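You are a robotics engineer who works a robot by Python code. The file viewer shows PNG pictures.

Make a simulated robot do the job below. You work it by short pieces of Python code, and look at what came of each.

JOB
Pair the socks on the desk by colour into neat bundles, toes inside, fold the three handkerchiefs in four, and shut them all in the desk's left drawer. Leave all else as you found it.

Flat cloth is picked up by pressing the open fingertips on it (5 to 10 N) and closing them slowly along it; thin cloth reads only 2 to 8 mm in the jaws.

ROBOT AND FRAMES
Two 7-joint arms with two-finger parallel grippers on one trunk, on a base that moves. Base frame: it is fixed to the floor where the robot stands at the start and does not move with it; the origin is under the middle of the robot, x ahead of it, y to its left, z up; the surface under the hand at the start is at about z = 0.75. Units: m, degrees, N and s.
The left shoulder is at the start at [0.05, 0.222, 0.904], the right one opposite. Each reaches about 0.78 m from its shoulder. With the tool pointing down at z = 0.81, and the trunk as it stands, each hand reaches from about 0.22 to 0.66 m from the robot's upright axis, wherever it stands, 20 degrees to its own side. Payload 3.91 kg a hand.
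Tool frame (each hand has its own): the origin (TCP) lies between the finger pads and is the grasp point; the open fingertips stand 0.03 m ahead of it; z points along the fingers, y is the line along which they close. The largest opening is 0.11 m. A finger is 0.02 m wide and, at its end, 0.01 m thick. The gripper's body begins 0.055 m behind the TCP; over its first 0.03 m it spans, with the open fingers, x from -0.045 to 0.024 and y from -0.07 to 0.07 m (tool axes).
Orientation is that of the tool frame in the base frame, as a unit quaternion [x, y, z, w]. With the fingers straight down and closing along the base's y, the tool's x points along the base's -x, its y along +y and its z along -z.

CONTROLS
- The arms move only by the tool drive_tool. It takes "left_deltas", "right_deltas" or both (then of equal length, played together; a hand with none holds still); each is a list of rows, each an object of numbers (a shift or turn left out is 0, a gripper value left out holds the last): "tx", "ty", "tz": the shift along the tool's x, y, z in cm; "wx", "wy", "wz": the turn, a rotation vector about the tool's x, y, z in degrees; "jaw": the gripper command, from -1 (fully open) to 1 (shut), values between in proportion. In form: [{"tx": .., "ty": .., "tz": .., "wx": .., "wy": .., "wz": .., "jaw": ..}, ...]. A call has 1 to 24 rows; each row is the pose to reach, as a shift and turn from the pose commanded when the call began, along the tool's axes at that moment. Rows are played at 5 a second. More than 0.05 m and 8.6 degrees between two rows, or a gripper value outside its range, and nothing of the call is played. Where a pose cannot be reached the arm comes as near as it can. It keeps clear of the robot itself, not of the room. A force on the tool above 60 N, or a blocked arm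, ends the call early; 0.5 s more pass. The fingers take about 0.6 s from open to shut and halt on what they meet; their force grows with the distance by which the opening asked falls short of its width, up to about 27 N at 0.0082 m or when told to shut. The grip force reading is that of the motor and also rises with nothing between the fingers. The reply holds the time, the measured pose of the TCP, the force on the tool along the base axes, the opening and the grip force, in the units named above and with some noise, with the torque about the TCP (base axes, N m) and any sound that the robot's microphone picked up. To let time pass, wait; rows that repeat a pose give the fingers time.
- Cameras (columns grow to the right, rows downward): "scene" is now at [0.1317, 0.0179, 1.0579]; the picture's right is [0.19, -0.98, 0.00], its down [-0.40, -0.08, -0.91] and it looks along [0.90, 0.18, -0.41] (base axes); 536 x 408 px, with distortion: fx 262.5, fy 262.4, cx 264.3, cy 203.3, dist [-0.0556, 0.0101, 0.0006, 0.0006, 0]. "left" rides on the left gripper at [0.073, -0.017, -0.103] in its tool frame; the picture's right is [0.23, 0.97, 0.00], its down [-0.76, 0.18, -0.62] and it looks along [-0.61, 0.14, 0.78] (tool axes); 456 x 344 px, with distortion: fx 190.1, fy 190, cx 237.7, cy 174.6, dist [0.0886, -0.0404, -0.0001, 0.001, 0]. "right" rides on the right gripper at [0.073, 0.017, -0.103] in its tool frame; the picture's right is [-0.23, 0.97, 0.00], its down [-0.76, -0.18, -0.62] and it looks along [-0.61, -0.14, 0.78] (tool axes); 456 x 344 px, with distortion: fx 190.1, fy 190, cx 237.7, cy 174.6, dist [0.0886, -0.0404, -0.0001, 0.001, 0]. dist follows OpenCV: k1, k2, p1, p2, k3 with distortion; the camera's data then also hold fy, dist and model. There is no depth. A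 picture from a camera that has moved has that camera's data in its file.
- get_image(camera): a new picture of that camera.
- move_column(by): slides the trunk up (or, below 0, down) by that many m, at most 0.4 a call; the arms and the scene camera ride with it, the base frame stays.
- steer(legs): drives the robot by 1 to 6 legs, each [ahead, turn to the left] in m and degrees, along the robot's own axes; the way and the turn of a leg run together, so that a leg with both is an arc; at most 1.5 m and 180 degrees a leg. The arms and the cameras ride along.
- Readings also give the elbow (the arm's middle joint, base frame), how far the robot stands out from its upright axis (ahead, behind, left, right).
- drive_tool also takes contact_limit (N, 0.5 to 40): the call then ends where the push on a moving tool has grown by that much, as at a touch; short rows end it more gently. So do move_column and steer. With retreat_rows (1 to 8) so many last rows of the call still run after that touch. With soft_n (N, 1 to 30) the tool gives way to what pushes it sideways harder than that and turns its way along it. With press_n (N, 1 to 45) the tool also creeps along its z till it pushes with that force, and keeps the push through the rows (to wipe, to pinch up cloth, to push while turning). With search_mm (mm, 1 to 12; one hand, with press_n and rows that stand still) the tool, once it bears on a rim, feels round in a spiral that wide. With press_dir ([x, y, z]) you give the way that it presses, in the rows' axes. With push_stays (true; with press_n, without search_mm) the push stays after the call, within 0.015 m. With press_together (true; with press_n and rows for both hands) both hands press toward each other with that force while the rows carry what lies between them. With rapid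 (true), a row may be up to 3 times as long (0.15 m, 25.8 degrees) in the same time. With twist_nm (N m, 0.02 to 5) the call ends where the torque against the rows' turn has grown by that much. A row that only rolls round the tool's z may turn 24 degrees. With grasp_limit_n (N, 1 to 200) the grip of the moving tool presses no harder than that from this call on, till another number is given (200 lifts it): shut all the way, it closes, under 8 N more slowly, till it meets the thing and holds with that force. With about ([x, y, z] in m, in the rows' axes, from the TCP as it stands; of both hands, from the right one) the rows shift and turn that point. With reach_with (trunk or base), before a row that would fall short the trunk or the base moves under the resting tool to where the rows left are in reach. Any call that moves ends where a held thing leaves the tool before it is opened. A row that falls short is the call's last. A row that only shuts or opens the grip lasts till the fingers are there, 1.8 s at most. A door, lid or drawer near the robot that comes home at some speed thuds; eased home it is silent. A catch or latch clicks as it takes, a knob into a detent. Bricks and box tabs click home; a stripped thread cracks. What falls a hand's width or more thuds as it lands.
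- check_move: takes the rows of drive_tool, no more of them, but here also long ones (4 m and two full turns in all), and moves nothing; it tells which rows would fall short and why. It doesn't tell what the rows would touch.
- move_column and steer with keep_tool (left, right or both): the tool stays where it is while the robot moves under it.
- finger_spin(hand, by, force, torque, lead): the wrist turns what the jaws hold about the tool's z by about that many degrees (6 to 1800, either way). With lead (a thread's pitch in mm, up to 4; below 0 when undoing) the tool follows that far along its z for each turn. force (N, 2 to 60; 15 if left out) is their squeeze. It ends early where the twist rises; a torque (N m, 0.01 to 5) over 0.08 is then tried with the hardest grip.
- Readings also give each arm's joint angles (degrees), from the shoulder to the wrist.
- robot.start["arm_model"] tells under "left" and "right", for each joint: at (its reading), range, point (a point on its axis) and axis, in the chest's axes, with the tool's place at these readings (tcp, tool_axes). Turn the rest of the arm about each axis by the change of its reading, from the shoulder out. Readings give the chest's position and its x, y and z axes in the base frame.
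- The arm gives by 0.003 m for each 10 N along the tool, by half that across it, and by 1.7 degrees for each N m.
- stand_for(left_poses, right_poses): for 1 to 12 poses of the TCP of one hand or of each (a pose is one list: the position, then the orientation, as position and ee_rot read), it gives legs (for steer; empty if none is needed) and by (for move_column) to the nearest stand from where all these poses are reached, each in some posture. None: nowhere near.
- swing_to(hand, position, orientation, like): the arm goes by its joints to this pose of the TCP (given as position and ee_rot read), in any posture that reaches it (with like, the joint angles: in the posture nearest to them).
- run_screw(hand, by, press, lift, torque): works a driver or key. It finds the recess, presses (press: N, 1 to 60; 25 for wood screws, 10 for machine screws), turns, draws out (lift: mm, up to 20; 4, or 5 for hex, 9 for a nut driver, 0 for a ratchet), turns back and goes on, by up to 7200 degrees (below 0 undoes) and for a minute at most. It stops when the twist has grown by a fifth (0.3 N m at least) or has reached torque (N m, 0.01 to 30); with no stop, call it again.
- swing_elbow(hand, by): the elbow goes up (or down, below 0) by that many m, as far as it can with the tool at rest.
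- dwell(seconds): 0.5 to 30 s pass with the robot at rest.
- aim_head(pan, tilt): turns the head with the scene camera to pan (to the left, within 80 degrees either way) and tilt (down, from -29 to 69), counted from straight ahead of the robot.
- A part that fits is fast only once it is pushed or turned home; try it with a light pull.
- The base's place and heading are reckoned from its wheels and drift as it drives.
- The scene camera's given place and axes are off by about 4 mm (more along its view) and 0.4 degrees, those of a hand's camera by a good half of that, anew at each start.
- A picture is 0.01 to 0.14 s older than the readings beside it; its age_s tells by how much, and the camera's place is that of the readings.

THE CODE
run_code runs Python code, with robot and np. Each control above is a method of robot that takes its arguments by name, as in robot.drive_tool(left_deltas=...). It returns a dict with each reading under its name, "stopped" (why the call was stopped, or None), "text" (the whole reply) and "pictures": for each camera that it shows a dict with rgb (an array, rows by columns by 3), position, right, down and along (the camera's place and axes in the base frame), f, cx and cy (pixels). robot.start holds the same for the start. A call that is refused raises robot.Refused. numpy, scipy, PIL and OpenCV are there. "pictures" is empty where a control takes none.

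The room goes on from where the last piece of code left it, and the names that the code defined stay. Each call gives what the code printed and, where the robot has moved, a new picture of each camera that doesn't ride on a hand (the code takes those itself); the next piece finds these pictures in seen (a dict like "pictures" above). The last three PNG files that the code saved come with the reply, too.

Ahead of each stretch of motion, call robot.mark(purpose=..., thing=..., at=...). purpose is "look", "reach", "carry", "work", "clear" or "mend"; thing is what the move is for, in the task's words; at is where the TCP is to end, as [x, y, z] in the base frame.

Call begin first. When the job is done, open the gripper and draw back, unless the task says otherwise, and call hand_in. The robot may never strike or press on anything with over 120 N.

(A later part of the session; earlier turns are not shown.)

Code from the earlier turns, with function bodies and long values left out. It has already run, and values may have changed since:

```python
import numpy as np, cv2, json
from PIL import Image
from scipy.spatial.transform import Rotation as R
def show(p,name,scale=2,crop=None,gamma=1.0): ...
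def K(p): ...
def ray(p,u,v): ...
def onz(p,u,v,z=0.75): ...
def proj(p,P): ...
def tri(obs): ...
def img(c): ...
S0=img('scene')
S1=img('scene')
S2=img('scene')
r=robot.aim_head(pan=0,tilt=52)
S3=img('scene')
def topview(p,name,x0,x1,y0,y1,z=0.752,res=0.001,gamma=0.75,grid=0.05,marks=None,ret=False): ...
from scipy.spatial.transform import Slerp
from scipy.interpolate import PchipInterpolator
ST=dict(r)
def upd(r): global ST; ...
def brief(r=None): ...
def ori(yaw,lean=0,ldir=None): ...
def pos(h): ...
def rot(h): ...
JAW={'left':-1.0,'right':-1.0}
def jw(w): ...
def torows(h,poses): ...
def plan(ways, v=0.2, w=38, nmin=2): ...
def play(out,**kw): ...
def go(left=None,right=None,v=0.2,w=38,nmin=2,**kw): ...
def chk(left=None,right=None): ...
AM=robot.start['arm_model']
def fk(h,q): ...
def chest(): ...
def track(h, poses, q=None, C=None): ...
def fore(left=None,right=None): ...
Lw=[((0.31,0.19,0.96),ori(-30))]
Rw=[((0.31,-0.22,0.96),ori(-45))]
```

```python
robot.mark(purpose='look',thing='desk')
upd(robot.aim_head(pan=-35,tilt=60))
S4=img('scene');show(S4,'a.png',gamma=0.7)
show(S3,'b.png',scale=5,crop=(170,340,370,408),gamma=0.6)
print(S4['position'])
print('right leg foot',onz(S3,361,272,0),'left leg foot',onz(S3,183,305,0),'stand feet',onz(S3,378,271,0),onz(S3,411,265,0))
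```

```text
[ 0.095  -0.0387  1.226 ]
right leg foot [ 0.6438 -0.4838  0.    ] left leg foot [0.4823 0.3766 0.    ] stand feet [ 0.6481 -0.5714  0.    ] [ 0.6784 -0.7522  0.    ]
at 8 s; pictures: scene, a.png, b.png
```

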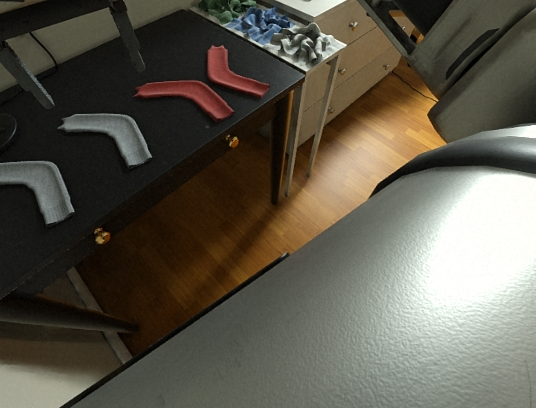

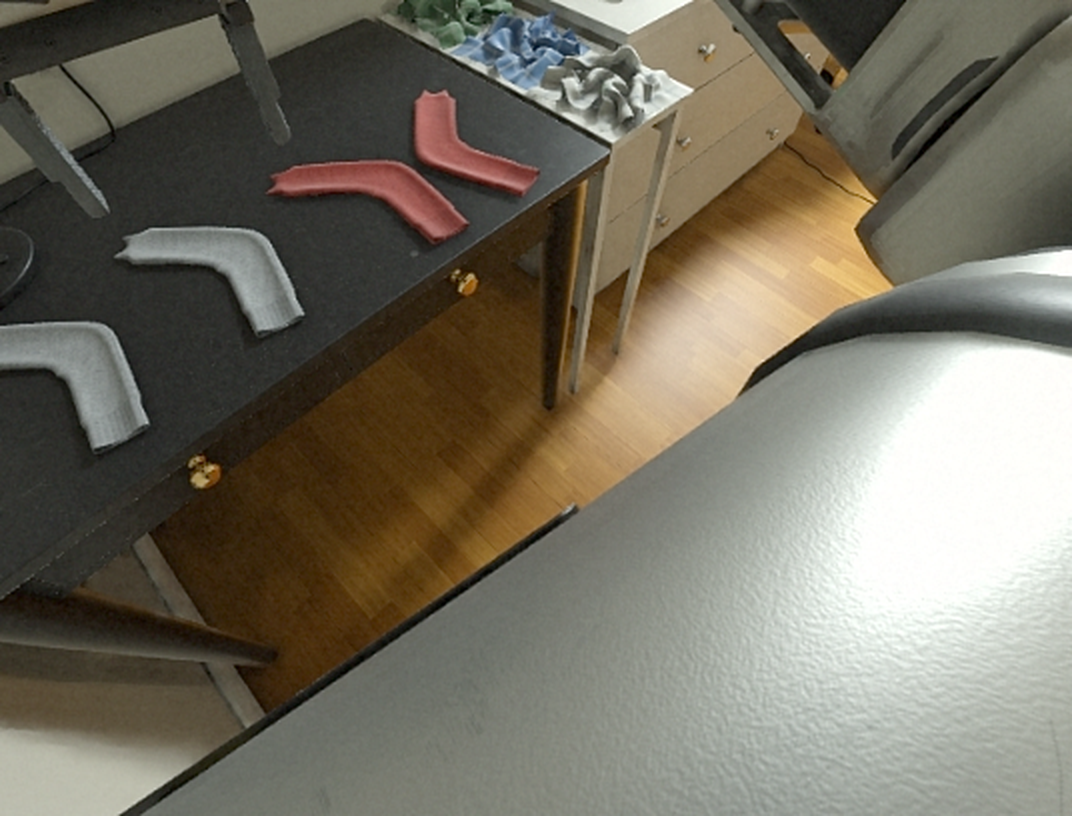

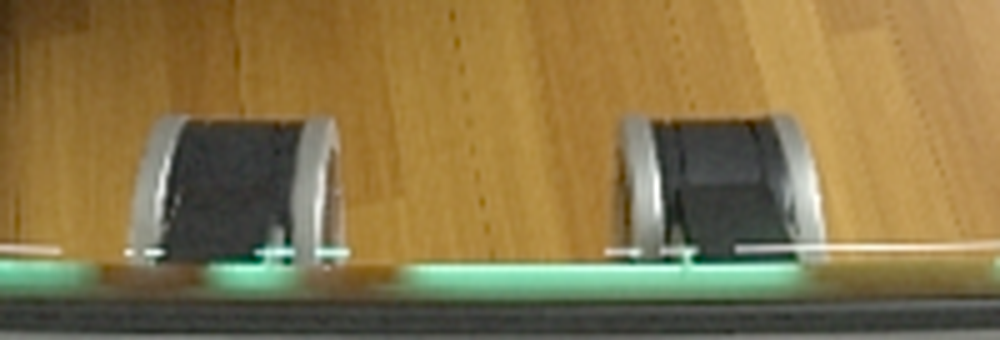

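```python
robot.mark(purpose='reach',thing='socks')
upd(robot.steer(legs=[[0.105,-20],[0.09,-38],[0.215,0]]));brief();print(ST['stands out'])
S5=img('scene');show(S5,'a.png',gamma=0.7)
```

```text
t 13.3 stop None base [0.2851, -0.2482, -58.4] chest z 1.1243
  left [0.765, -0.4575, 1.1952] yaw -58 z [ 0.  0. -1.] F [0.3, 0.5, 0.7] w 0.11 g 0.1 el [0.506, -0.329, 1.38] q [ 155  -17  141   82 -152  -88  -34]
  right [0.504, -0.6561, 1.044] yaw -58 z [ 0.  0. -1.] F [1.3, -1.2, 2.3] w 0.11 g 0.0 el [0.221, -0.684, 1.181] q [ 101   15  -84   82  -81  100 -112]
[0.51, 0.29, 0.37, 0.34]
at 13 s; pictures: scene, a.png
```

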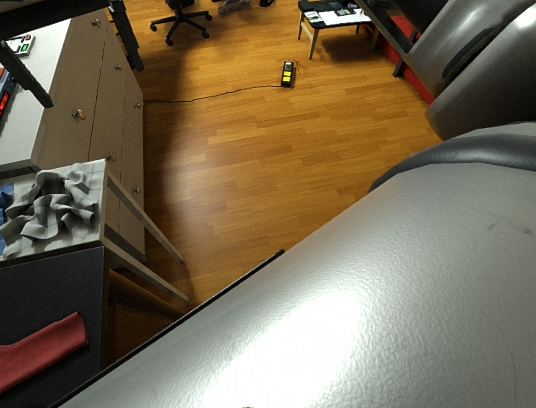

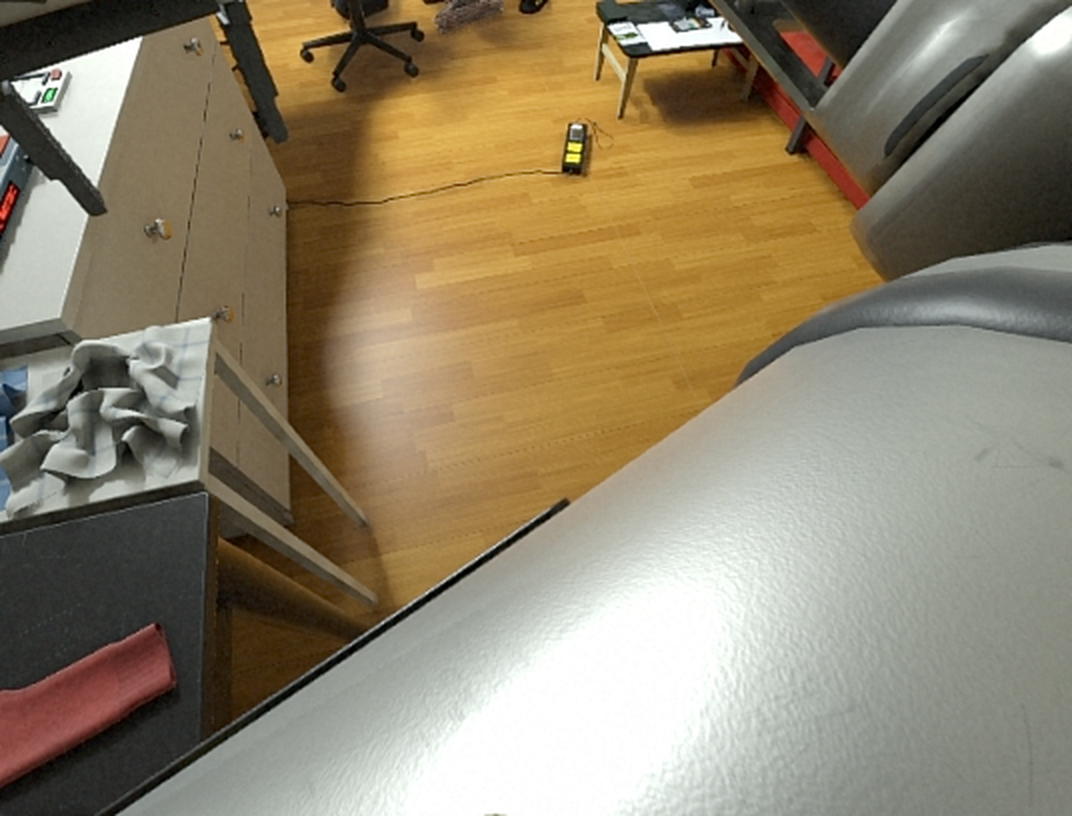

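```python
L5=img('left');show(L5,'a.png',gamma=0.8)
def rf(x,y,z):
    bx,by,hd=ST['robot x, y, heading'];a=np.radians(hd)
    return np.array([bx+x*np.cos(a)-y*np.sin(a),by+x*np.sin(a)+y*np.cos(a),z])
def hd(): return ST['robot x, y, heading'][2]
pt=rf(0.34,0.27,0.97);Rt=ori(hd()+74)
q0=np.array(ST['left_joint angles'])
for like in ([110,45,-110,120,100,-75,100],[110,45,-110,120,100,-75,-100]):
    q,el,e=track('left',[(pt,Rt)]*3,q=like)[-1];print(np.round(q),el,e)
    if e<0.002 and like[6]>0: ql=q
c,A=chest()
for s in np.linspace(0,1,9):
    t,Rc,pts,_=fk('left',q0+(ql-q0)*s);print(round(s,2),np.round(t,2),'el',np.round(pts[3],2),'z',np.round(Rc[:,2],2))
```

```text
[ 126.   68. -123.  127.  101.  -83.  128.] [ 0.7851 -0.1242  1.1896] 8.064723167383408e-05
[  65.   66.  -53.  128.   90. -107. -172.] [ 0.7914 -0.1426  1.0783] 0.2901656858382623
0.0 [0.43 0.3  0.07] el [0.19 0.15 0.26] z [ 0.  0. -1.]
0.12 [0.4  0.45 0.11] el [0.2  0.21 0.26] z [ 0.49 -0.15 -0.86]
0.25 [0.28 0.6  0.18] el [0.2  0.26 0.25] z [ 0.8   0.31 -0.51]
0.38 [0.09 0.65 0.3 ] el [0.2  0.31 0.24] z [ 0.55  0.83 -0.01]
0.5 [-0.02  0.52  0.45] el [0.2  0.35 0.22] z [0.18 0.8  0.58]
0.62 [0.08 0.31 0.53] el [0.2  0.39 0.19] z [0.35 0.32 0.88]
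0.75 [0.33 0.2  0.41] el [0.2  0.43 0.16] z [0.89 0.02 0.46]
0.88 [0.46 0.22 0.11] el [0.19 0.46 0.11] z [ 0.87  0.06 -0.48]
1.0 [ 0.34  0.27 -0.15] el [0.16 0.49 0.07] z [ 0. -0. -1.]
at 13 s; pictures: a.png
```

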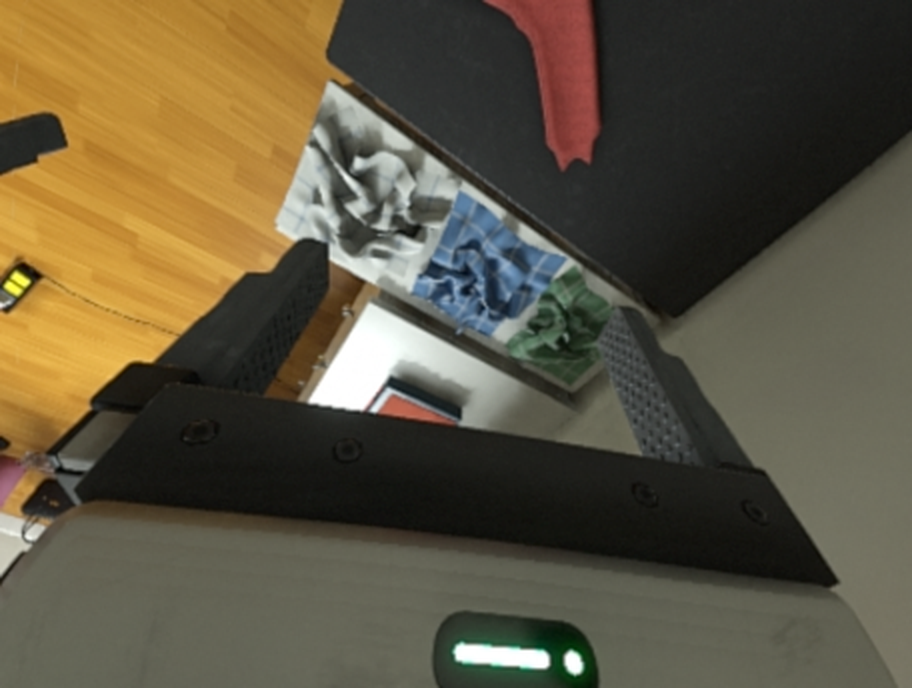

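```python
robot.mark(purpose='reach',thing='grey sock',at=[float(x) for x in pt])
try:
    upd(robot.swing_to(hand='left',position=[float(x) for x in pt],orientation=[float(x) for x in Rt.as_quat()],like=[float(x) for x in ql]));brief()
except robot.Refused as e: print('refused',e)
```

```text
refused it found no way there; nothing moved
at 13 s; pictures: scene
```

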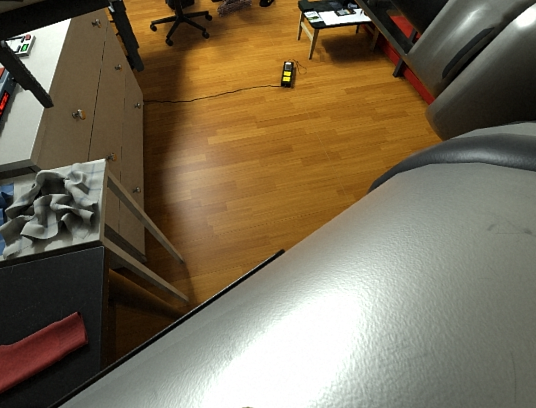

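```python
def dev(h,q0,q1):
    T=np.array([fk(h,q0+(q1-q0)*s)[0] for s in np.linspace(0,1,21)]);a,b=T[0],T[-1];d=b-a
    s=np.clip((T-a)@d/(d@d),0,1);return np.linalg.norm(T-a-np.outer(s,d),axis=1).max(),min(a[2],b[2])-T[:,2].min()
rng=np.random.default_rng(0);res=[]
rg=np.array(AM['left']['range'])
for tp in [(0.34,0.27,0.97),(0.45,0.25,1.0),(0.55,0.25,1.05),(0.45,0.4,1.05),(0.55,0.3,1.15)]:
  for yw in (74,0,-106):
    for k in range(14):
        qi=rng.uniform(rg[:,0],rg[:,1]);qi[0]=rng.uniform(50,140);qi[1]=rng.uniform(0,70);qi[2]=rng.uniform(-130,-20);qi[3]=90
        q,el,e=track('left',[(rf(*tp),ori(hd()+yw))]*2,q=qi)[-1]
        if e<0.002: res.append((dev('left',q0,q),tp,yw,np.round(q)))
res.sort(key=lambda x:x[0][0])
for x in res[:15]: print(np.round(x[0],2),x[1:])
```

```text
[0.02 0.  ] ((0.45, 0.4, 1.05), 74, array([  90.,  -16.,   67.,   87.,  -88., -112.,    4.]))
[0.02 0.  ] ((0.45, 0.4, 1.05), 74, array([  87.,  -15.,   64.,   86.,  -86., -115.,    4.]))
[0.04 0.  ] ((0.55, 0.3, 1.15), 74, array([ 108.,  -15.,   76.,   48.,  -91., -115.,   38.]))
[0.04 0.  ] ((0.55, 0.3, 1.15), 0, array([ 108.,  -15.,   76.,   48.,  -91., -115.,  -36.]))
[0.04 0.  ] ((0.55, 0.3, 1.15), 0, array([ 108.,  -15.,   76.,   48.,  -91., -115.,  -36.]))
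[0.04 0.  ] ((0.55, 0.3, 1.15), 0, array([ 108.,  -15.,   76.,   48.,  -91., -115.,  -36.]))
[0.04 0.  ] ((0.55, 0.3, 1.15), 0, array([ 108.,  -15.,   76.,   48.,  -91., -115.,  -36.]))
[0.04 0.  ] ((0.55, 0.3, 1.15), -106, array([ 108.,  -15.,   76.,   48.,  -91., -115., -142.]))
[0.29 0.  ] ((0.45, 0.4, 1.05), 0, array([ 91., -17.,  69.,  86.,  90., 111., 110.]))
[0.29 0.  ] ((0.45, 0.4, 1.05), 0, array([ 89., -16.,  66.,  86.,  93., 113., 110.]))
[0.3 0. ] ((0.45, 0.4, 1.05), -106, array([ 87., -15.,  64.,  86.,  94., 115.,   4.]))
[0.33 0.  ] ((0.55, 0.3, 1.15), 74, array([ 108.,  -15.,   76.,   48.,   89.,  115., -142.]))
[0.37 0.  ] ((0.55, 0.25, 1.05), -106, array([  93.,   34.,  -70.,   65.,   83., -110.,  -75.]))
[0.39 0.  ] ((0.55, 0.25, 1.05), -106, array([  95.,   34.,  -75.,   65.,   86., -108.,  -75.]))
[0.4 0. ] ((0.34, 0.27, 0.97), -106, array([  51.,   61.,  -36.,  127.,   86., -115.,  -50.]))
at 13 s; pictures: none, as the robot has not moved
```

```python
def ik_q3(h,p,Rm,qi,fix=2):
    q=np.array(qi,float);c,A=chest();rg=np.array(AM[h]['range']);pt_=A.T@(np.array(p)-c);Rt_=A.T@Rm.as_matrix()
    for it in range(80):
        t,Rc,pts,axs=fk(h,q);e=np.r_[pt_-t,0.3*R.from_matrix(Rt_@Rc.T).as_rotvec()]
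        if np.linalg.norm(e)<3e-4:break
        Jm=np.vstack([np.cross(axs,t-pts).T,0.3*axs.T]);Jm[:,fix]=0
        q=np.clip(q+np.clip(np.degrees(Jm.T@np.linalg.solve(Jm@Jm.T+1e-4*np.eye(6),e)),-8,8),rg[:,0],rg[:,1])
    return q,np.linalg.norm(e)
res=[]
for tp,ln in [((0.60,0.25,0.92),0),((0.62,0.25,0.92),0),((0.66,0.25,0.95),20),((0.62,0.25,0.98),30),((0.68,0.25,1.0),30),((0.55,0.25,1.02),45),((0.62,0.25,1.05),45),((0.5,0.25,1.1),70)]:
  for q3 in (20,0,-20,-40,-60):
    q,e=ik_q3('left',rf(*tp),ori(hd()+30,ln,hd()),[65,10,q3,45,-q3,-90,30])
    if e<0.002: res.append((dev('left',q0,q),dev('left',q,ql),tp,ln,np.round(q)))
res.sort(key=lambda x:max(x[0][0],x[1][0]))
for x in res[:14]: print(np.round(x[0],2),np.round(x[1],2),x[2:])
```

```text
[0.21 0.  ] [0.19 0.  ] ((0.6, 0.25, 0.92), 0, array([  66.,   12.,  -20.,   48.,   25., -111.,   37.]))
[0.21 0.  ] [0.21 0.  ] ((0.62, 0.25, 0.98), 30, array([  54.,    4.,    0.,   79.,    4., -103.,   29.]))
[0.22 0.  ] [0.22 0.  ] ((0.62, 0.25, 0.92), 0, array([  73.,    9.,  -20.,   34.,   22., -105.,   34.]))
[0.23 0.  ] [0.19 0.  ] ((0.62, 0.25, 1.05), 45, array([ 53.,   5.,   0.,  90.,   5., -99.,  30.]))
[0.22 0.  ] [0.24 0.  ] ((0.68, 0.25, 1.0), 30, array([ 67.,   3.,   0.,  55.,   3., -92.,  28.]))
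[0.25 0.  ] [0.18 0.  ] ((0.66, 0.25, 0.95), 20, array([ 67.,  12., -20.,  51.,  23., -94.,  37.]))
[0.25 0.  ] [0.18 0.  ] ((0.55, 0.25, 1.02), 45, array([  41.,    7.,    0.,  110.,    8., -106.,   33.]))
[0.26 0.  ] [0.13 0.  ] ((0.6, 0.25, 0.92), 0, array([  71.,   19.,  -40.,   48.,   46., -106.,   44.]))
[0.26 0.  ] [0.16 0.  ] ((0.62, 0.25, 0.92), 0, array([  76.,   14.,  -40.,   34.,   43., -101.,   39.]))
[0.21 0.  ] [0.26 0.  ] ((0.66, 0.25, 0.95), 20, array([ 65.,   3.,   0.,  51.,   2., -96.,  28.]))
[0.18 0.  ] [0.26 0.  ] ((0.6, 0.25, 0.92), 0, array([  65.,    3.,    0.,   48.,    1., -113.,   27.]))
[0.26 0.  ] [0.16 0.  ] ((0.68, 0.25, 1.0), 30, array([ 69.,  13., -20.,  55.,  23., -90.,  38.]))
[0.27 0.  ] [0.13 0.  ] ((0.62, 0.25, 0.98), 30, array([ 56.,  20., -20.,  79.,  26., -99.,  45.]))
[0.19 0.  ] [0.29 0.  ] ((0.62, 0.25, 0.92), 0, array([  72.,    3.,    0.,   34.,    1., -106.,   27.]))
at 13 s; pictures: none, as the robot has not moved
```

```python
def swing(h,p,Rm,q):
    try:
        upd(robot.swing_to(hand=h,position=[float(x) for x in p],orientation=[float(x) for x in Rm.as_quat()],like=[float(x) for x in q]));return True
    except robot.Refused as e: print('refused',e);return False
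pm=rf(0.60,0.26,0.97);Rm_=ori(hd()+35,25,hd())
qm,e=ik_q3('left',pm,Rm_,[55,10,-12,79,12,-100,35]);print(qm,e,dev('left',q0,qm))
robot.mark(purpose='reach',thing='grey sock',at=[float(x) for x in pt])
if swing('left',pm,Rm_,qm):
    brief();L6=img('left');show(L6,'a.png',gamma=0.8)
    if swing('left',pt,Rt,ql): brief()
```

```text
[  53.4686   15.6242  -12.       80.7023   20.2263 -105.9209   44.0311] 5.5762958182271786e-05 (np.float64(0.24482024893647214), np.float64(0.0))
t 19.1 stop None base [0.2854, -0.2487, -58.4] chest z 1.125
  left [0.8215, -0.6231, 0.9697] yaw -26 z [ 0.22 -0.36 -0.91] F [-0.5, -1.8, 1.1] w 0.11 g 0.1 el [0.742, -0.301, 1.007] q [ 60  30 -34  81  42 -97  58]
  right [0.5042, -0.6565, 1.0442] yaw -58 z [ 0.  0. -1.] F [-0.5, 1.5, 1.4] w 0.11 g 0.1 el [0.222, -0.685, 1.182] q [ 101   15  -84   82  -81  100 -112]
t 22.1 stop None base [0.2854, -0.2487, -58.4] chest z 1.1244
  left [0.6931, -0.3966, 0.9697] yaw 16 z [-0.  0. -1.] F [-0.1, -0.4, 0.5] w 0.11 g 0.0 el [0.787, -0.125, 1.181] q [ 122   69 -118  127  100  -85  129]
  right [0.5041, -0.6566, 1.0442] yaw -58 z [ 0.  0. -1.] F [1.0, 1.7, 1.3] w 0.11 g 0.0 el [0.222, -0.685, 1.182] q [ 101   15  -84   82  -81  100 -112]
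at 22 s; pictures: scene, a.png
```

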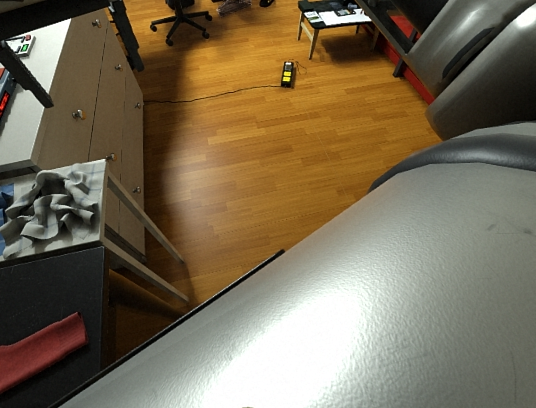

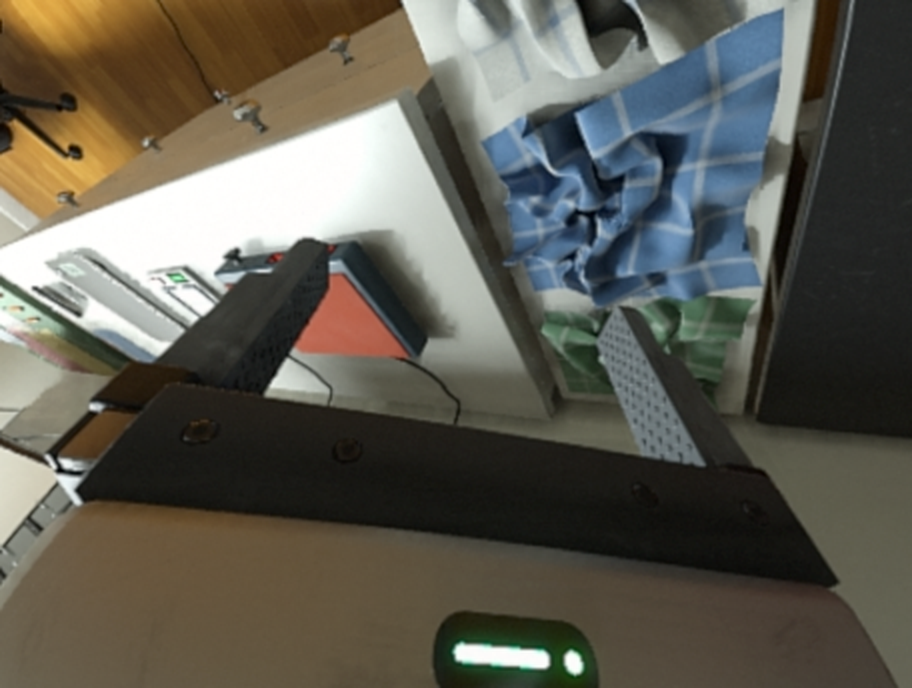

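```python
robot.mark(purpose='reach',thing='grey sock')
upd(robot.swing_elbow(hand='left',by=0.13));brief()
LAMP=np.array([0.676,0.252])
def armpts(h,q=None):
    t,Rc,pts,_=fk(h,ST[h+'_joint angles'] if q is None else q)
    return np.vstack([np.linspace(pts[1],pts[3],6),np.linspace(pts[3],pts[5],6),np.linspace(pts[5],t,4)])
P=armpts('left');bx,by,h0=ST['robot x, y, heading'];a=np.radians(h0)
for k in range(20):
    da=np.radians(72)/20;bx+=0.003*np.cos(a+da/2);by+=0.003*np.sin(a+da/2);a+=da
    W=np.array([bx,by])+P[:,:2]@np.array([[np.cos(a),np.sin(a)],[-np.sin(a),np.cos(a)]])
    d=np.linalg.norm(W-LAMP,axis=1)
    if k>7 and k%2: print(round(np.degrees(a)),round(bx,3),round(by,3),'min',d.min().round(3),'z',(P[d.argmin(),2]+1.124).round(2))
```

```text
t 23.3 stop None base [0.2854, -0.2487, -58.4] chest z 1.1243
  left [0.6932, -0.3968, 0.9701] yaw 16 z [-0.  0. -1.] F [-0.2, 1.2, -0.4] w 0.11 g 0.0 el [0.768, -0.132, 1.245] q [ 145   60 -146  127  107  -72  125]
  right [0.5038, -0.6566, 1.044] yaw -58 z [ 0.  0. -1.] F [0.7, 2.0, 2.1] w 0.11 g 0.0 el [0.222, -0.685, 1.182] q [ 101   15  -84   82  -81  100 -112]
   ['left hand out of reach, approached as far as the arm can: row 1']
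-22 0.308 -0.268 min 0.147 z 1.24
-15 0.314 -0.27 min 0.137 z 1.24
-8 0.319 -0.271 min 0.156 z 1.24
-1 0.325 -0.271 min 0.177 z 1.21
6 0.331 -0.271 min 0.186 z 1.19
14 0.337 -0.27 min 0.188 z 1.18
at 23 s; pictures: scene
```

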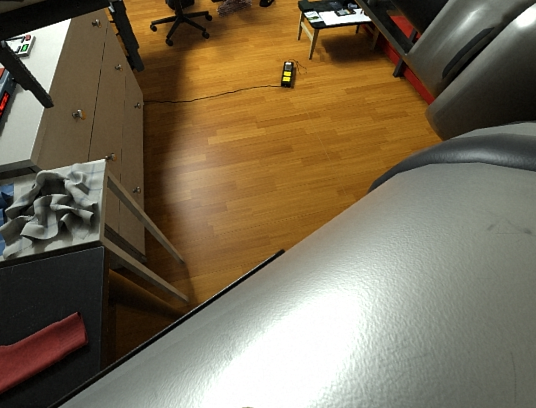

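```python
robot.mark(purpose='reach',thing='grey sock')
upd(robot.aim_head(pan=8,tilt=52))
upd(robot.steer(legs=[[0.02,30]]));brief()
if ST['left_elbow'][2]>1.225 and not ST['stopped']:
    upd(robot.steer(legs=[[0.035,43]]));brief()
S6=img('scene');show(S6,'a.png',gamma=0.7)
L7=img('left');show(L7,'b.png',gamma=0.7)
topview(S6,'c.png',0.42,1.05,-0.62,0.45)
```

```text
t 26.9 stop None base [0.2952, -0.2631, -28.4] chest z 1.1243
  left [0.7266, -0.1876, 0.9701] yaw 45 z [-0.  0. -1.] F [-0.2, 0.8, -0.5] w 0.11 g 0.0 el [0.66, 0.08, 1.244] q [ 145   60 -146  127  107  -72  125]
  right [0.6903, -0.5071, 1.0444] yaw -28 z [ 0.  0. -1.] F [0.2, 0.7, -0.2] w 0.11 g 0.0 el [0.459, -0.671, 1.182] q [ 101   15  -84   82  -81  100 -112]
t 29.4 stop None base [0.3335, -0.2693, 14.0] chest z 1.1243
  left [0.5961, 0.0779, 0.9702] yaw 88 z [-0.  0. -1.] F [0.8, 0.2, 1.8] w 0.11 g 0.1 el [0.366, 0.231, 1.244] q [ 145   60 -146  127  107  -72  125]
  right [0.786, -0.1823, 1.0441] yaw 14 z [ 0.  0. -1.] F [0.9, -0.1, 1.3] w 0.11 g 0.0 el [0.726, -0.46, 1.182] q [ 101   15  -84   82  -81  100 -112]
at 29 s; pictures: scene, a.png, b.png, c.png
```

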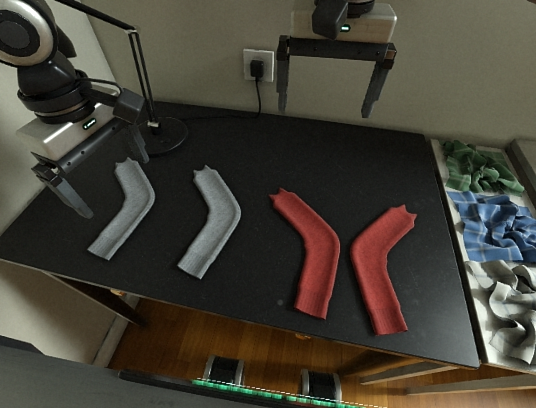

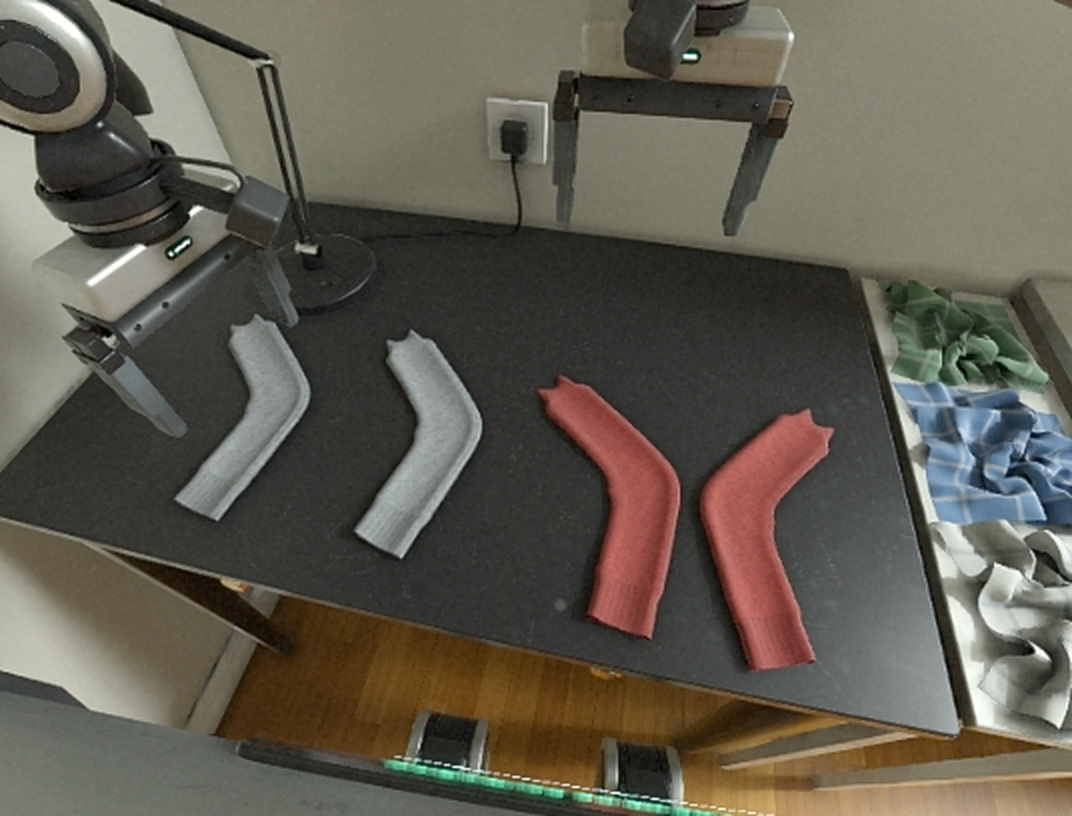

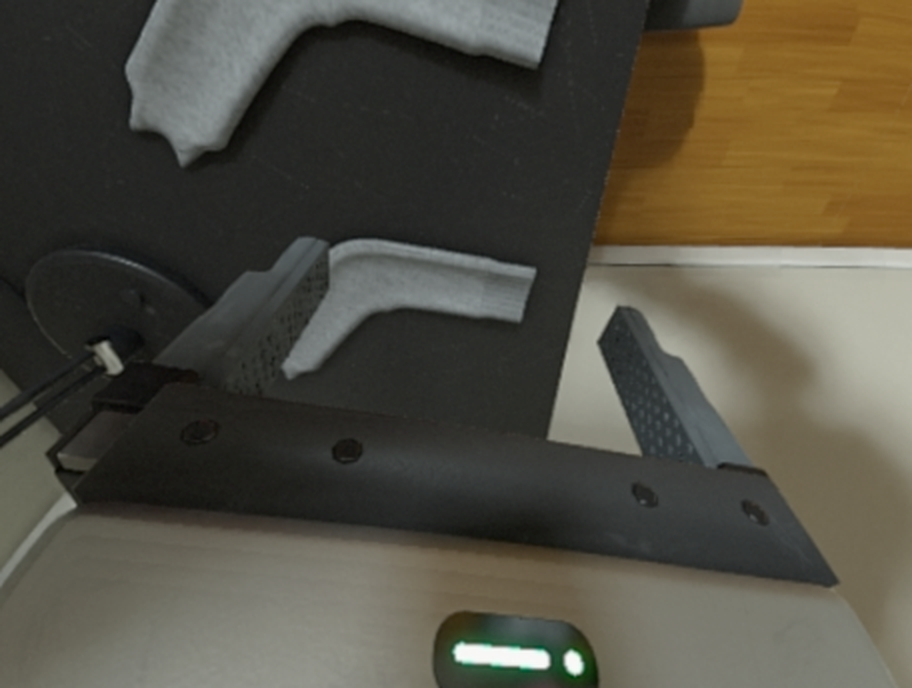

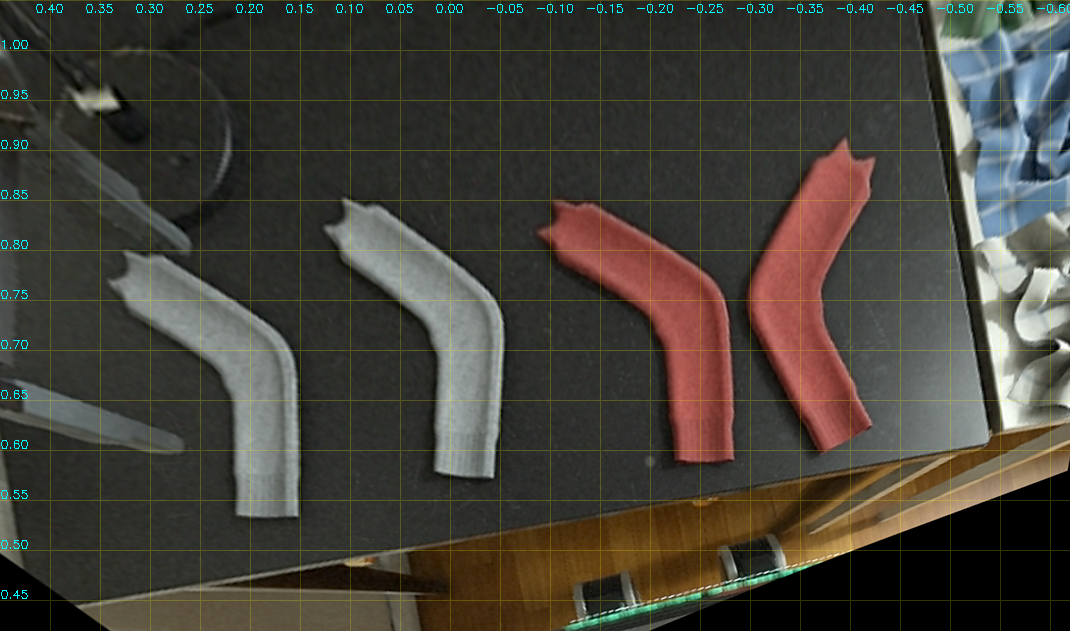

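```python
def mark(p,t,at=None):
    if at is None: robot.mark(purpose=p,thing=t)
    else: robot.mark(purpose=p,thing=t,at=[float(x) for x in at])
Lw=[((0.572,0.13,0.875),ori(90),0.06),((0.564,0.183,0.80),ori(90),0.042)]
fore(Lw);c=chk(Lw)
if 'short' not in c['text']:
    mark('reach','grey sock',(0.564,0.183,0.784))
    go(Lw);brief()
    L8=img('left');show(L8,'a.png',gamma=0.7)
    topview(L8,'b.png',0.46,0.72,0.06,0.32,res=0.0004,grid=0.02,z=0.755)
```

```text
left [0.592 0.084 0.957] [ 143   63 -146  128  104  -72  126] el [0.36 0.24 1.23] e 0.000
left [0.583 0.1   0.927] [ 138   68 -147  128   97  -72  125] el [0.35 0.25 1.2 ] e 0.000
left [0.571 0.134 0.869] [ 128   76 -147  125   86  -69  121] el [0.33 0.26 1.16] e 0.000
left [0.567 0.153 0.84 ] [ 123   77 -147  121   83  -65  118] el [0.33 0.26 1.15] e 0.000
left [0.564 0.183 0.8  ] [ 116   77 -147  114   82  -59  112] el [0.33 0.26 1.14] e 0.000
check: every row is in reach
t 31.3 stop None base [0.3335, -0.2692, 14.0] chest z 1.124
  left [0.5632, 0.1836, 0.7995] yaw 90 z [ 0. -0. -1.] F [0.4, 0.3, 1.7] w 0.042 g 0.0 el [0.316, 0.258, 1.119] q [  96   81 -124  114   79  -64  111]
  right [0.7859, -0.1817, 1.0441] yaw 14 z [ 0.  0. -1.] F [1.6, 0.3, 3.3] w 0.11 g 0.2 el [0.726, -0.459, 1.18] q [ 101   15  -84   82  -81  100 -112]
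   ["left joints allow a turn about the tool's z of: [280.0, -60.0]"]
at 31 s; pictures: scene, a.png, b.png
```

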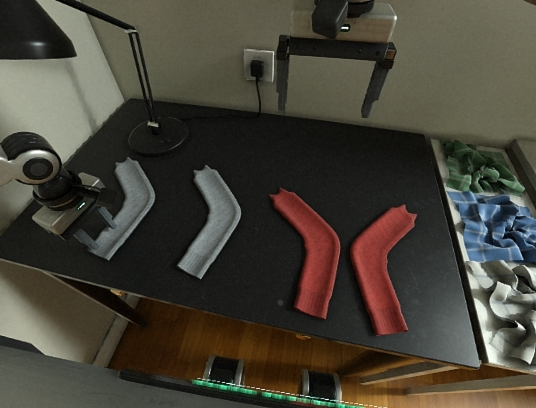

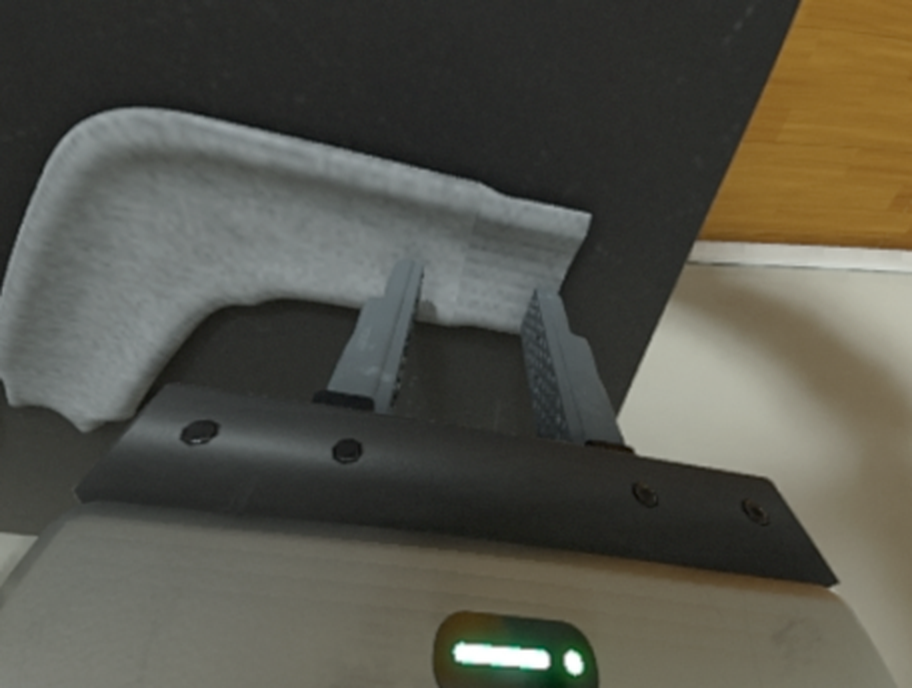

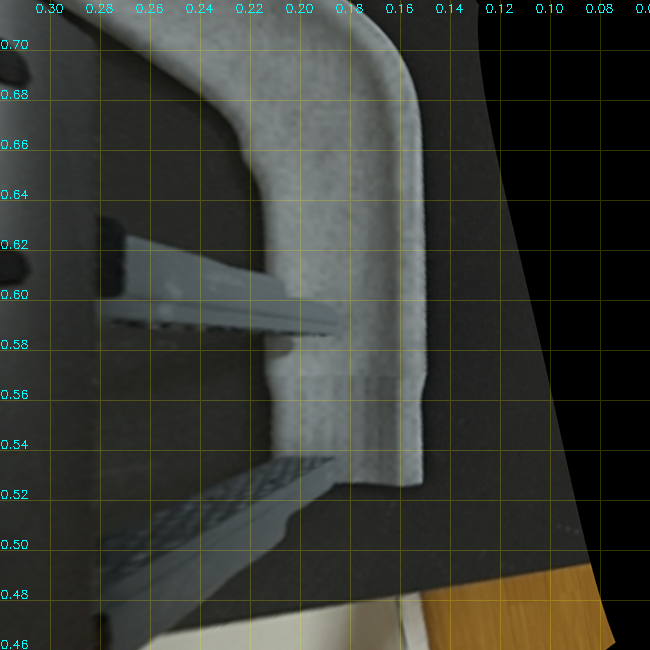

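```python
def still(j): return dict(tx=0,ty=0,tz=0,wx=0,wy=0,wz=0,jaw=float(j))
def touch(h,z=0.772,xy=None,lim=5):
    p=pos(h);t=np.array([*(p[:2] if xy is None else xy),z]);n=max(2,int(np.ceil(np.linalg.norm(t-p)/0.005)))
    n=min(n,24)
    return upd(robot.drive_tool(**{h+'_deltas':torows(h,[(p+(t-p)*(i+1)/n,rot(h),JAW[h]) for i in range(n)])},contact_limit=lim))
def pinch(hs,n=8,f=7,pre=1,**kw):
    if isinstance(hs,str): hs=[hs]
    r=upd(robot.drive_tool(**{h+'_deltas':[still(JAW[h])]*pre+[still(j) for j in np.linspace(JAW[h],1,n+1)[1:]]+[still(1)] for h in hs},press_n=f,**kw))
    for h in hs: JAW[h]=1.0
    return r
mark('reach','grey sock',(0.561,0.182,0.782))
touch('left',xy=(0.561,0.182));brief()
mark('work','grey sock',pos('left'))
pinch('left');brief()
L9=img('left');show(L9,'a.png',gamma=0.7)
```

```text
t 33.0 stop stopped in row 6 (left hand): the force on the tool changed by as much as was asked; the commanded pose now lies on the row's line, as far along as the tool got base [0.3336, -0.2693, 14.0] chest z 1.1239
  left [0.5623, 0.1825, 0.7828] yaw 90 z [ 0. -0. -1.] F [-0.3, 0.5, 3.8] w 0.042 g 0.0 el [0.323, 0.258, 1.117] q [  93   80 -125  113   77  -61  112]
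  right [0.7859, -0.1821, 1.0438] yaw 14 z [ 0.  0. -1.] F [-0.6, 0.1, 2.4] w 0.11 g 0.1 el [0.726, -0.459, 1.18] q [ 101   15  -84   82  -81  100 -112]
   ["left joints allow a turn about the tool's z of: [280.0, -60.0]", "stopped in row 6 (left hand): the force on the tool changed by as much as was asked; the commanded pose now lies on the row's line, as far along as the tool got"]
t 35.5 stop None base [0.3336, -0.2692, 14.0] chest z 1.124
  left [0.5626, 0.1821, 0.7826] yaw 90 z [ 0.  0. -1.] F [-1.0, 0.4, 6.9] w 0.0036 g 26.9 el [0.325, 0.258, 1.117] q [  93   79 -125  113   77  -61  112]
  right [0.7858, -0.1821, 1.0441] yaw 14 z [ 0.  0. -1.] F [-0.7, 0.1, 2.4] w 0.11 g 0.1 el [0.726, -0.459, 1.18] q [ 101   15  -84   82  -81  100 -112]
   ["left joints allow a turn about the tool's z of: [280.0, -60.0]"]
at 36 s; pictures: scene, a.png
```

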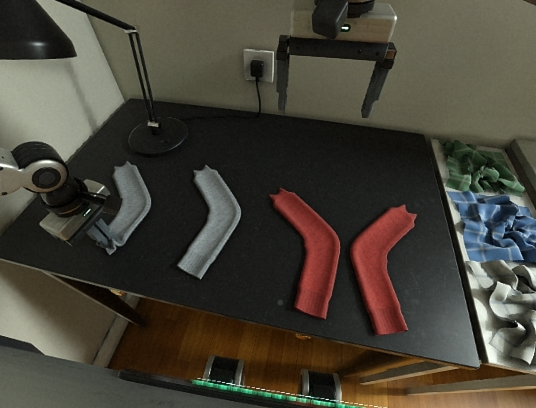

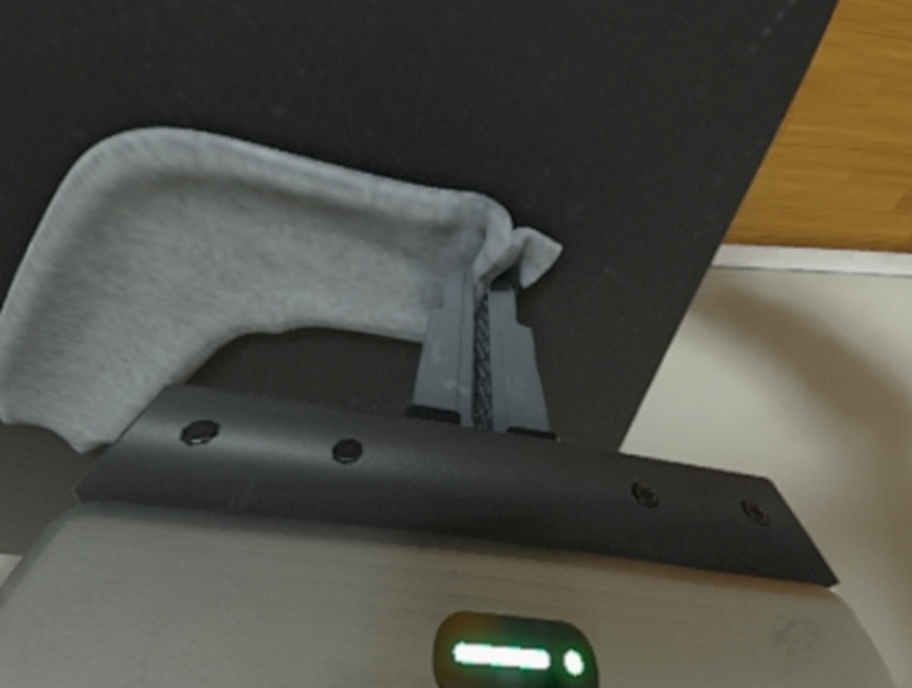

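```python
Lw=[((0.558,0.165,0.83),ori(90)),((0.56,0.09,0.95),ori(95)),((0.60,0.05,1.07),ori(100)),((0.70,0.03,1.11),ori(105))]
fore(Lw);c=chk(Lw)
if 'short' not in c['text']:
    mark('carry','grey sock',Lw[-1][0])
    go(Lw,v=0.17);brief()
    S7=img('scene');show(S7,'a.png',gamma=0.7)
    L10=img('left');show(L10,'b.png',gamma=0.7)
    R10=img('right');show(R10,'c.png',gamma=0.7)
```

```text
left [0.56  0.177 0.8  ] [  95   81 -124  116   78  -64  113] el [0.32 0.26 1.12] e 0.000
left [0.558 0.143 0.868] [ 103   84 -118  126   82  -77  120] el [0.3  0.26 1.13] e 0.000
left [0.562 0.081 0.974] [ 115   77 -108  133   99  -91  137] el [0.33 0.26 1.15] e 0.000
left [0.608 0.047 1.078] [124  61 -99 120 114 -99 146] el [0.4  0.24 1.21] e 0.000
left [0.7  0.03 1.11] [ 122   44 -100   97  114 -100  144] el [0.47 0.19 1.24] e 0.000
check: every row is in reach
t 38.9 stop None base [0.3335, -0.2692, 14.0] chest z 1.1238
  left [0.7004, 0.031, 1.1078] yaw 105 z [-0.   -0.01 -1.  ] F [-1.1, 0.0, -0.1] w 0.0036 g 27.3 el [0.471, 0.196, 1.235] q [ 120   44  -97   96  113 -101  144]
  right [0.7858, -0.1817, 1.0441] yaw 14 z [ 0.  0. -1.] F [-0.3, 0.9, 2.3] w 0.11 g 0.1 el [0.726, -0.459, 1.18] q [ 101   15  -84   82  -81  100 -112]
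   ["left joints allow a turn about the tool's z of: [320.0, -30.0]"]
at 40 s; pictures: scene, a.png, b.png, c.png
```

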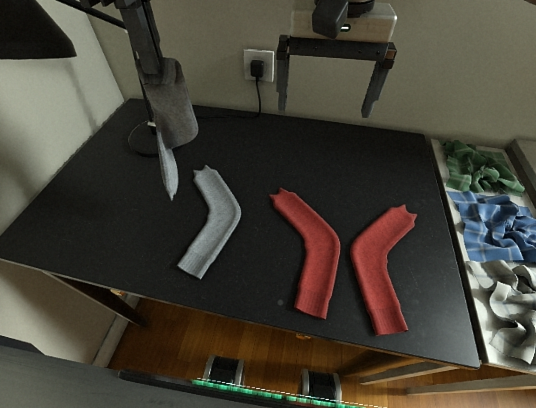

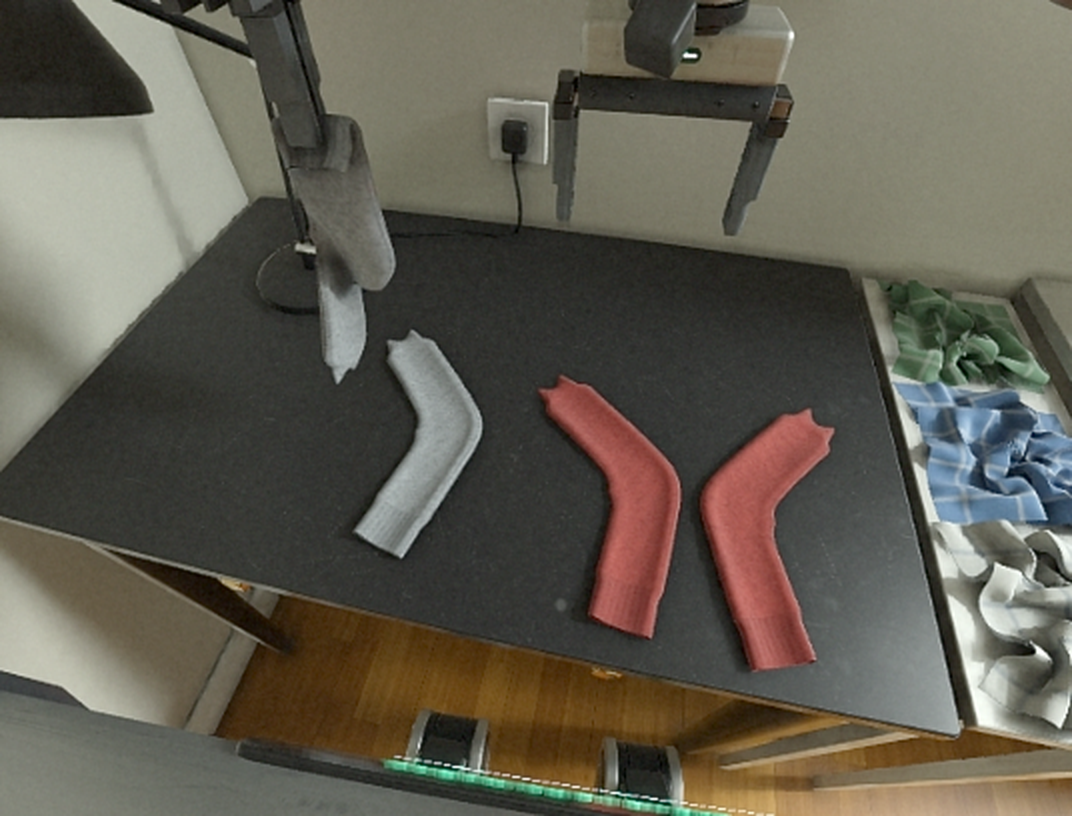

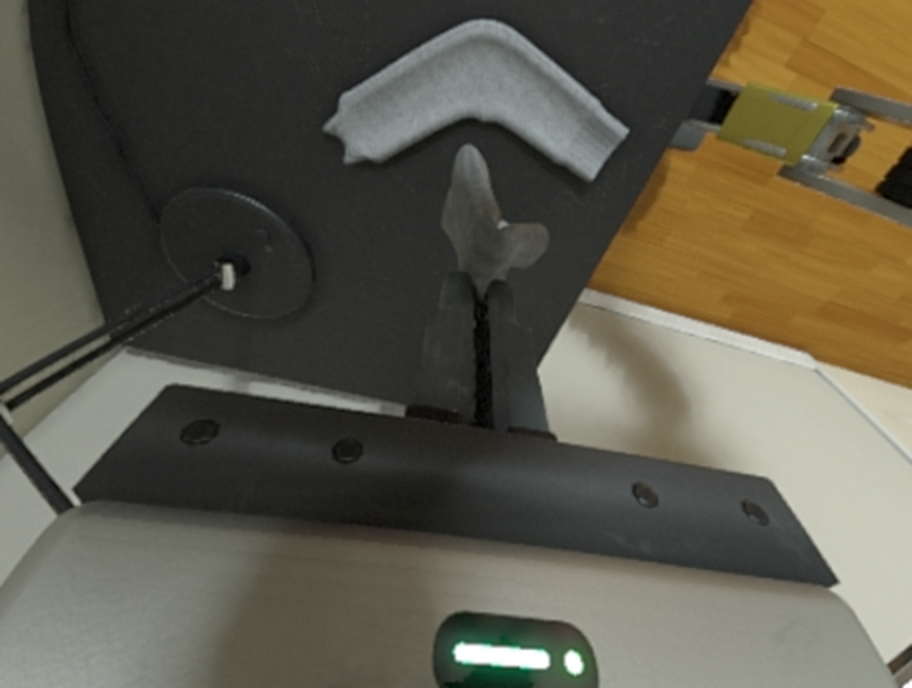

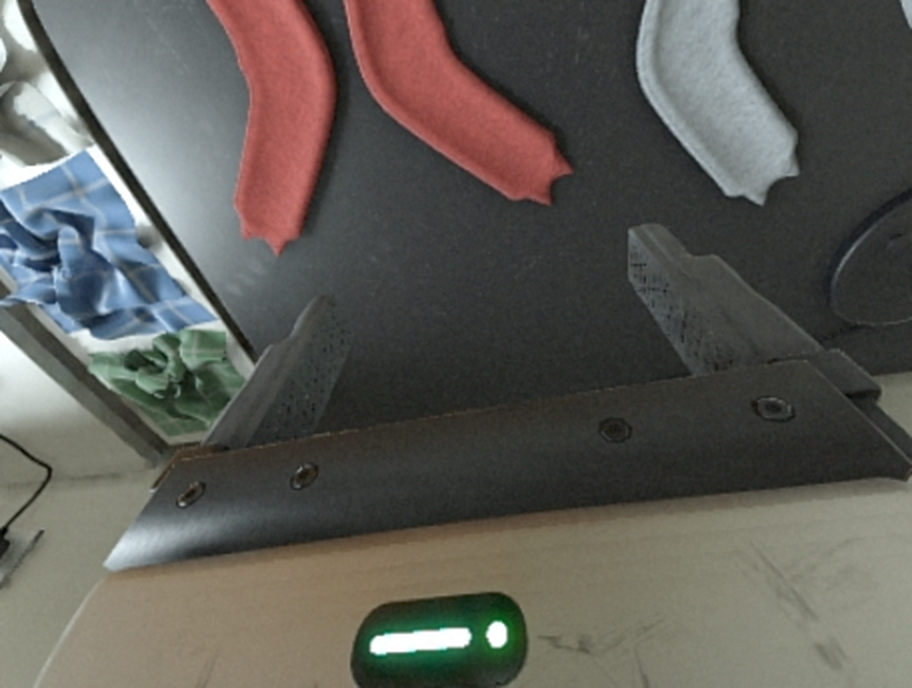

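```python
S7=img('scene');L10=img('left')
show(S7,'a.png',scale=5,crop=(110,30,270,230),gamma=0.7)
show(L10,'b.png',scale=6,crop=(180,40,320,180),gamma=0.6)
for (u,v) in [(172,200),(169,191)]:
    d=ray(S7,u,v);o=S7['position'];t=((pos('left')[:2]-o[:2])@d[:2])/(d[:2]@d[:2]);print(o+t*d)
```

```text
[0.6668 0.0576 0.8378]
[0.6681 0.0567 0.8637]
at 43 s; pictures: a.png, b.png
```

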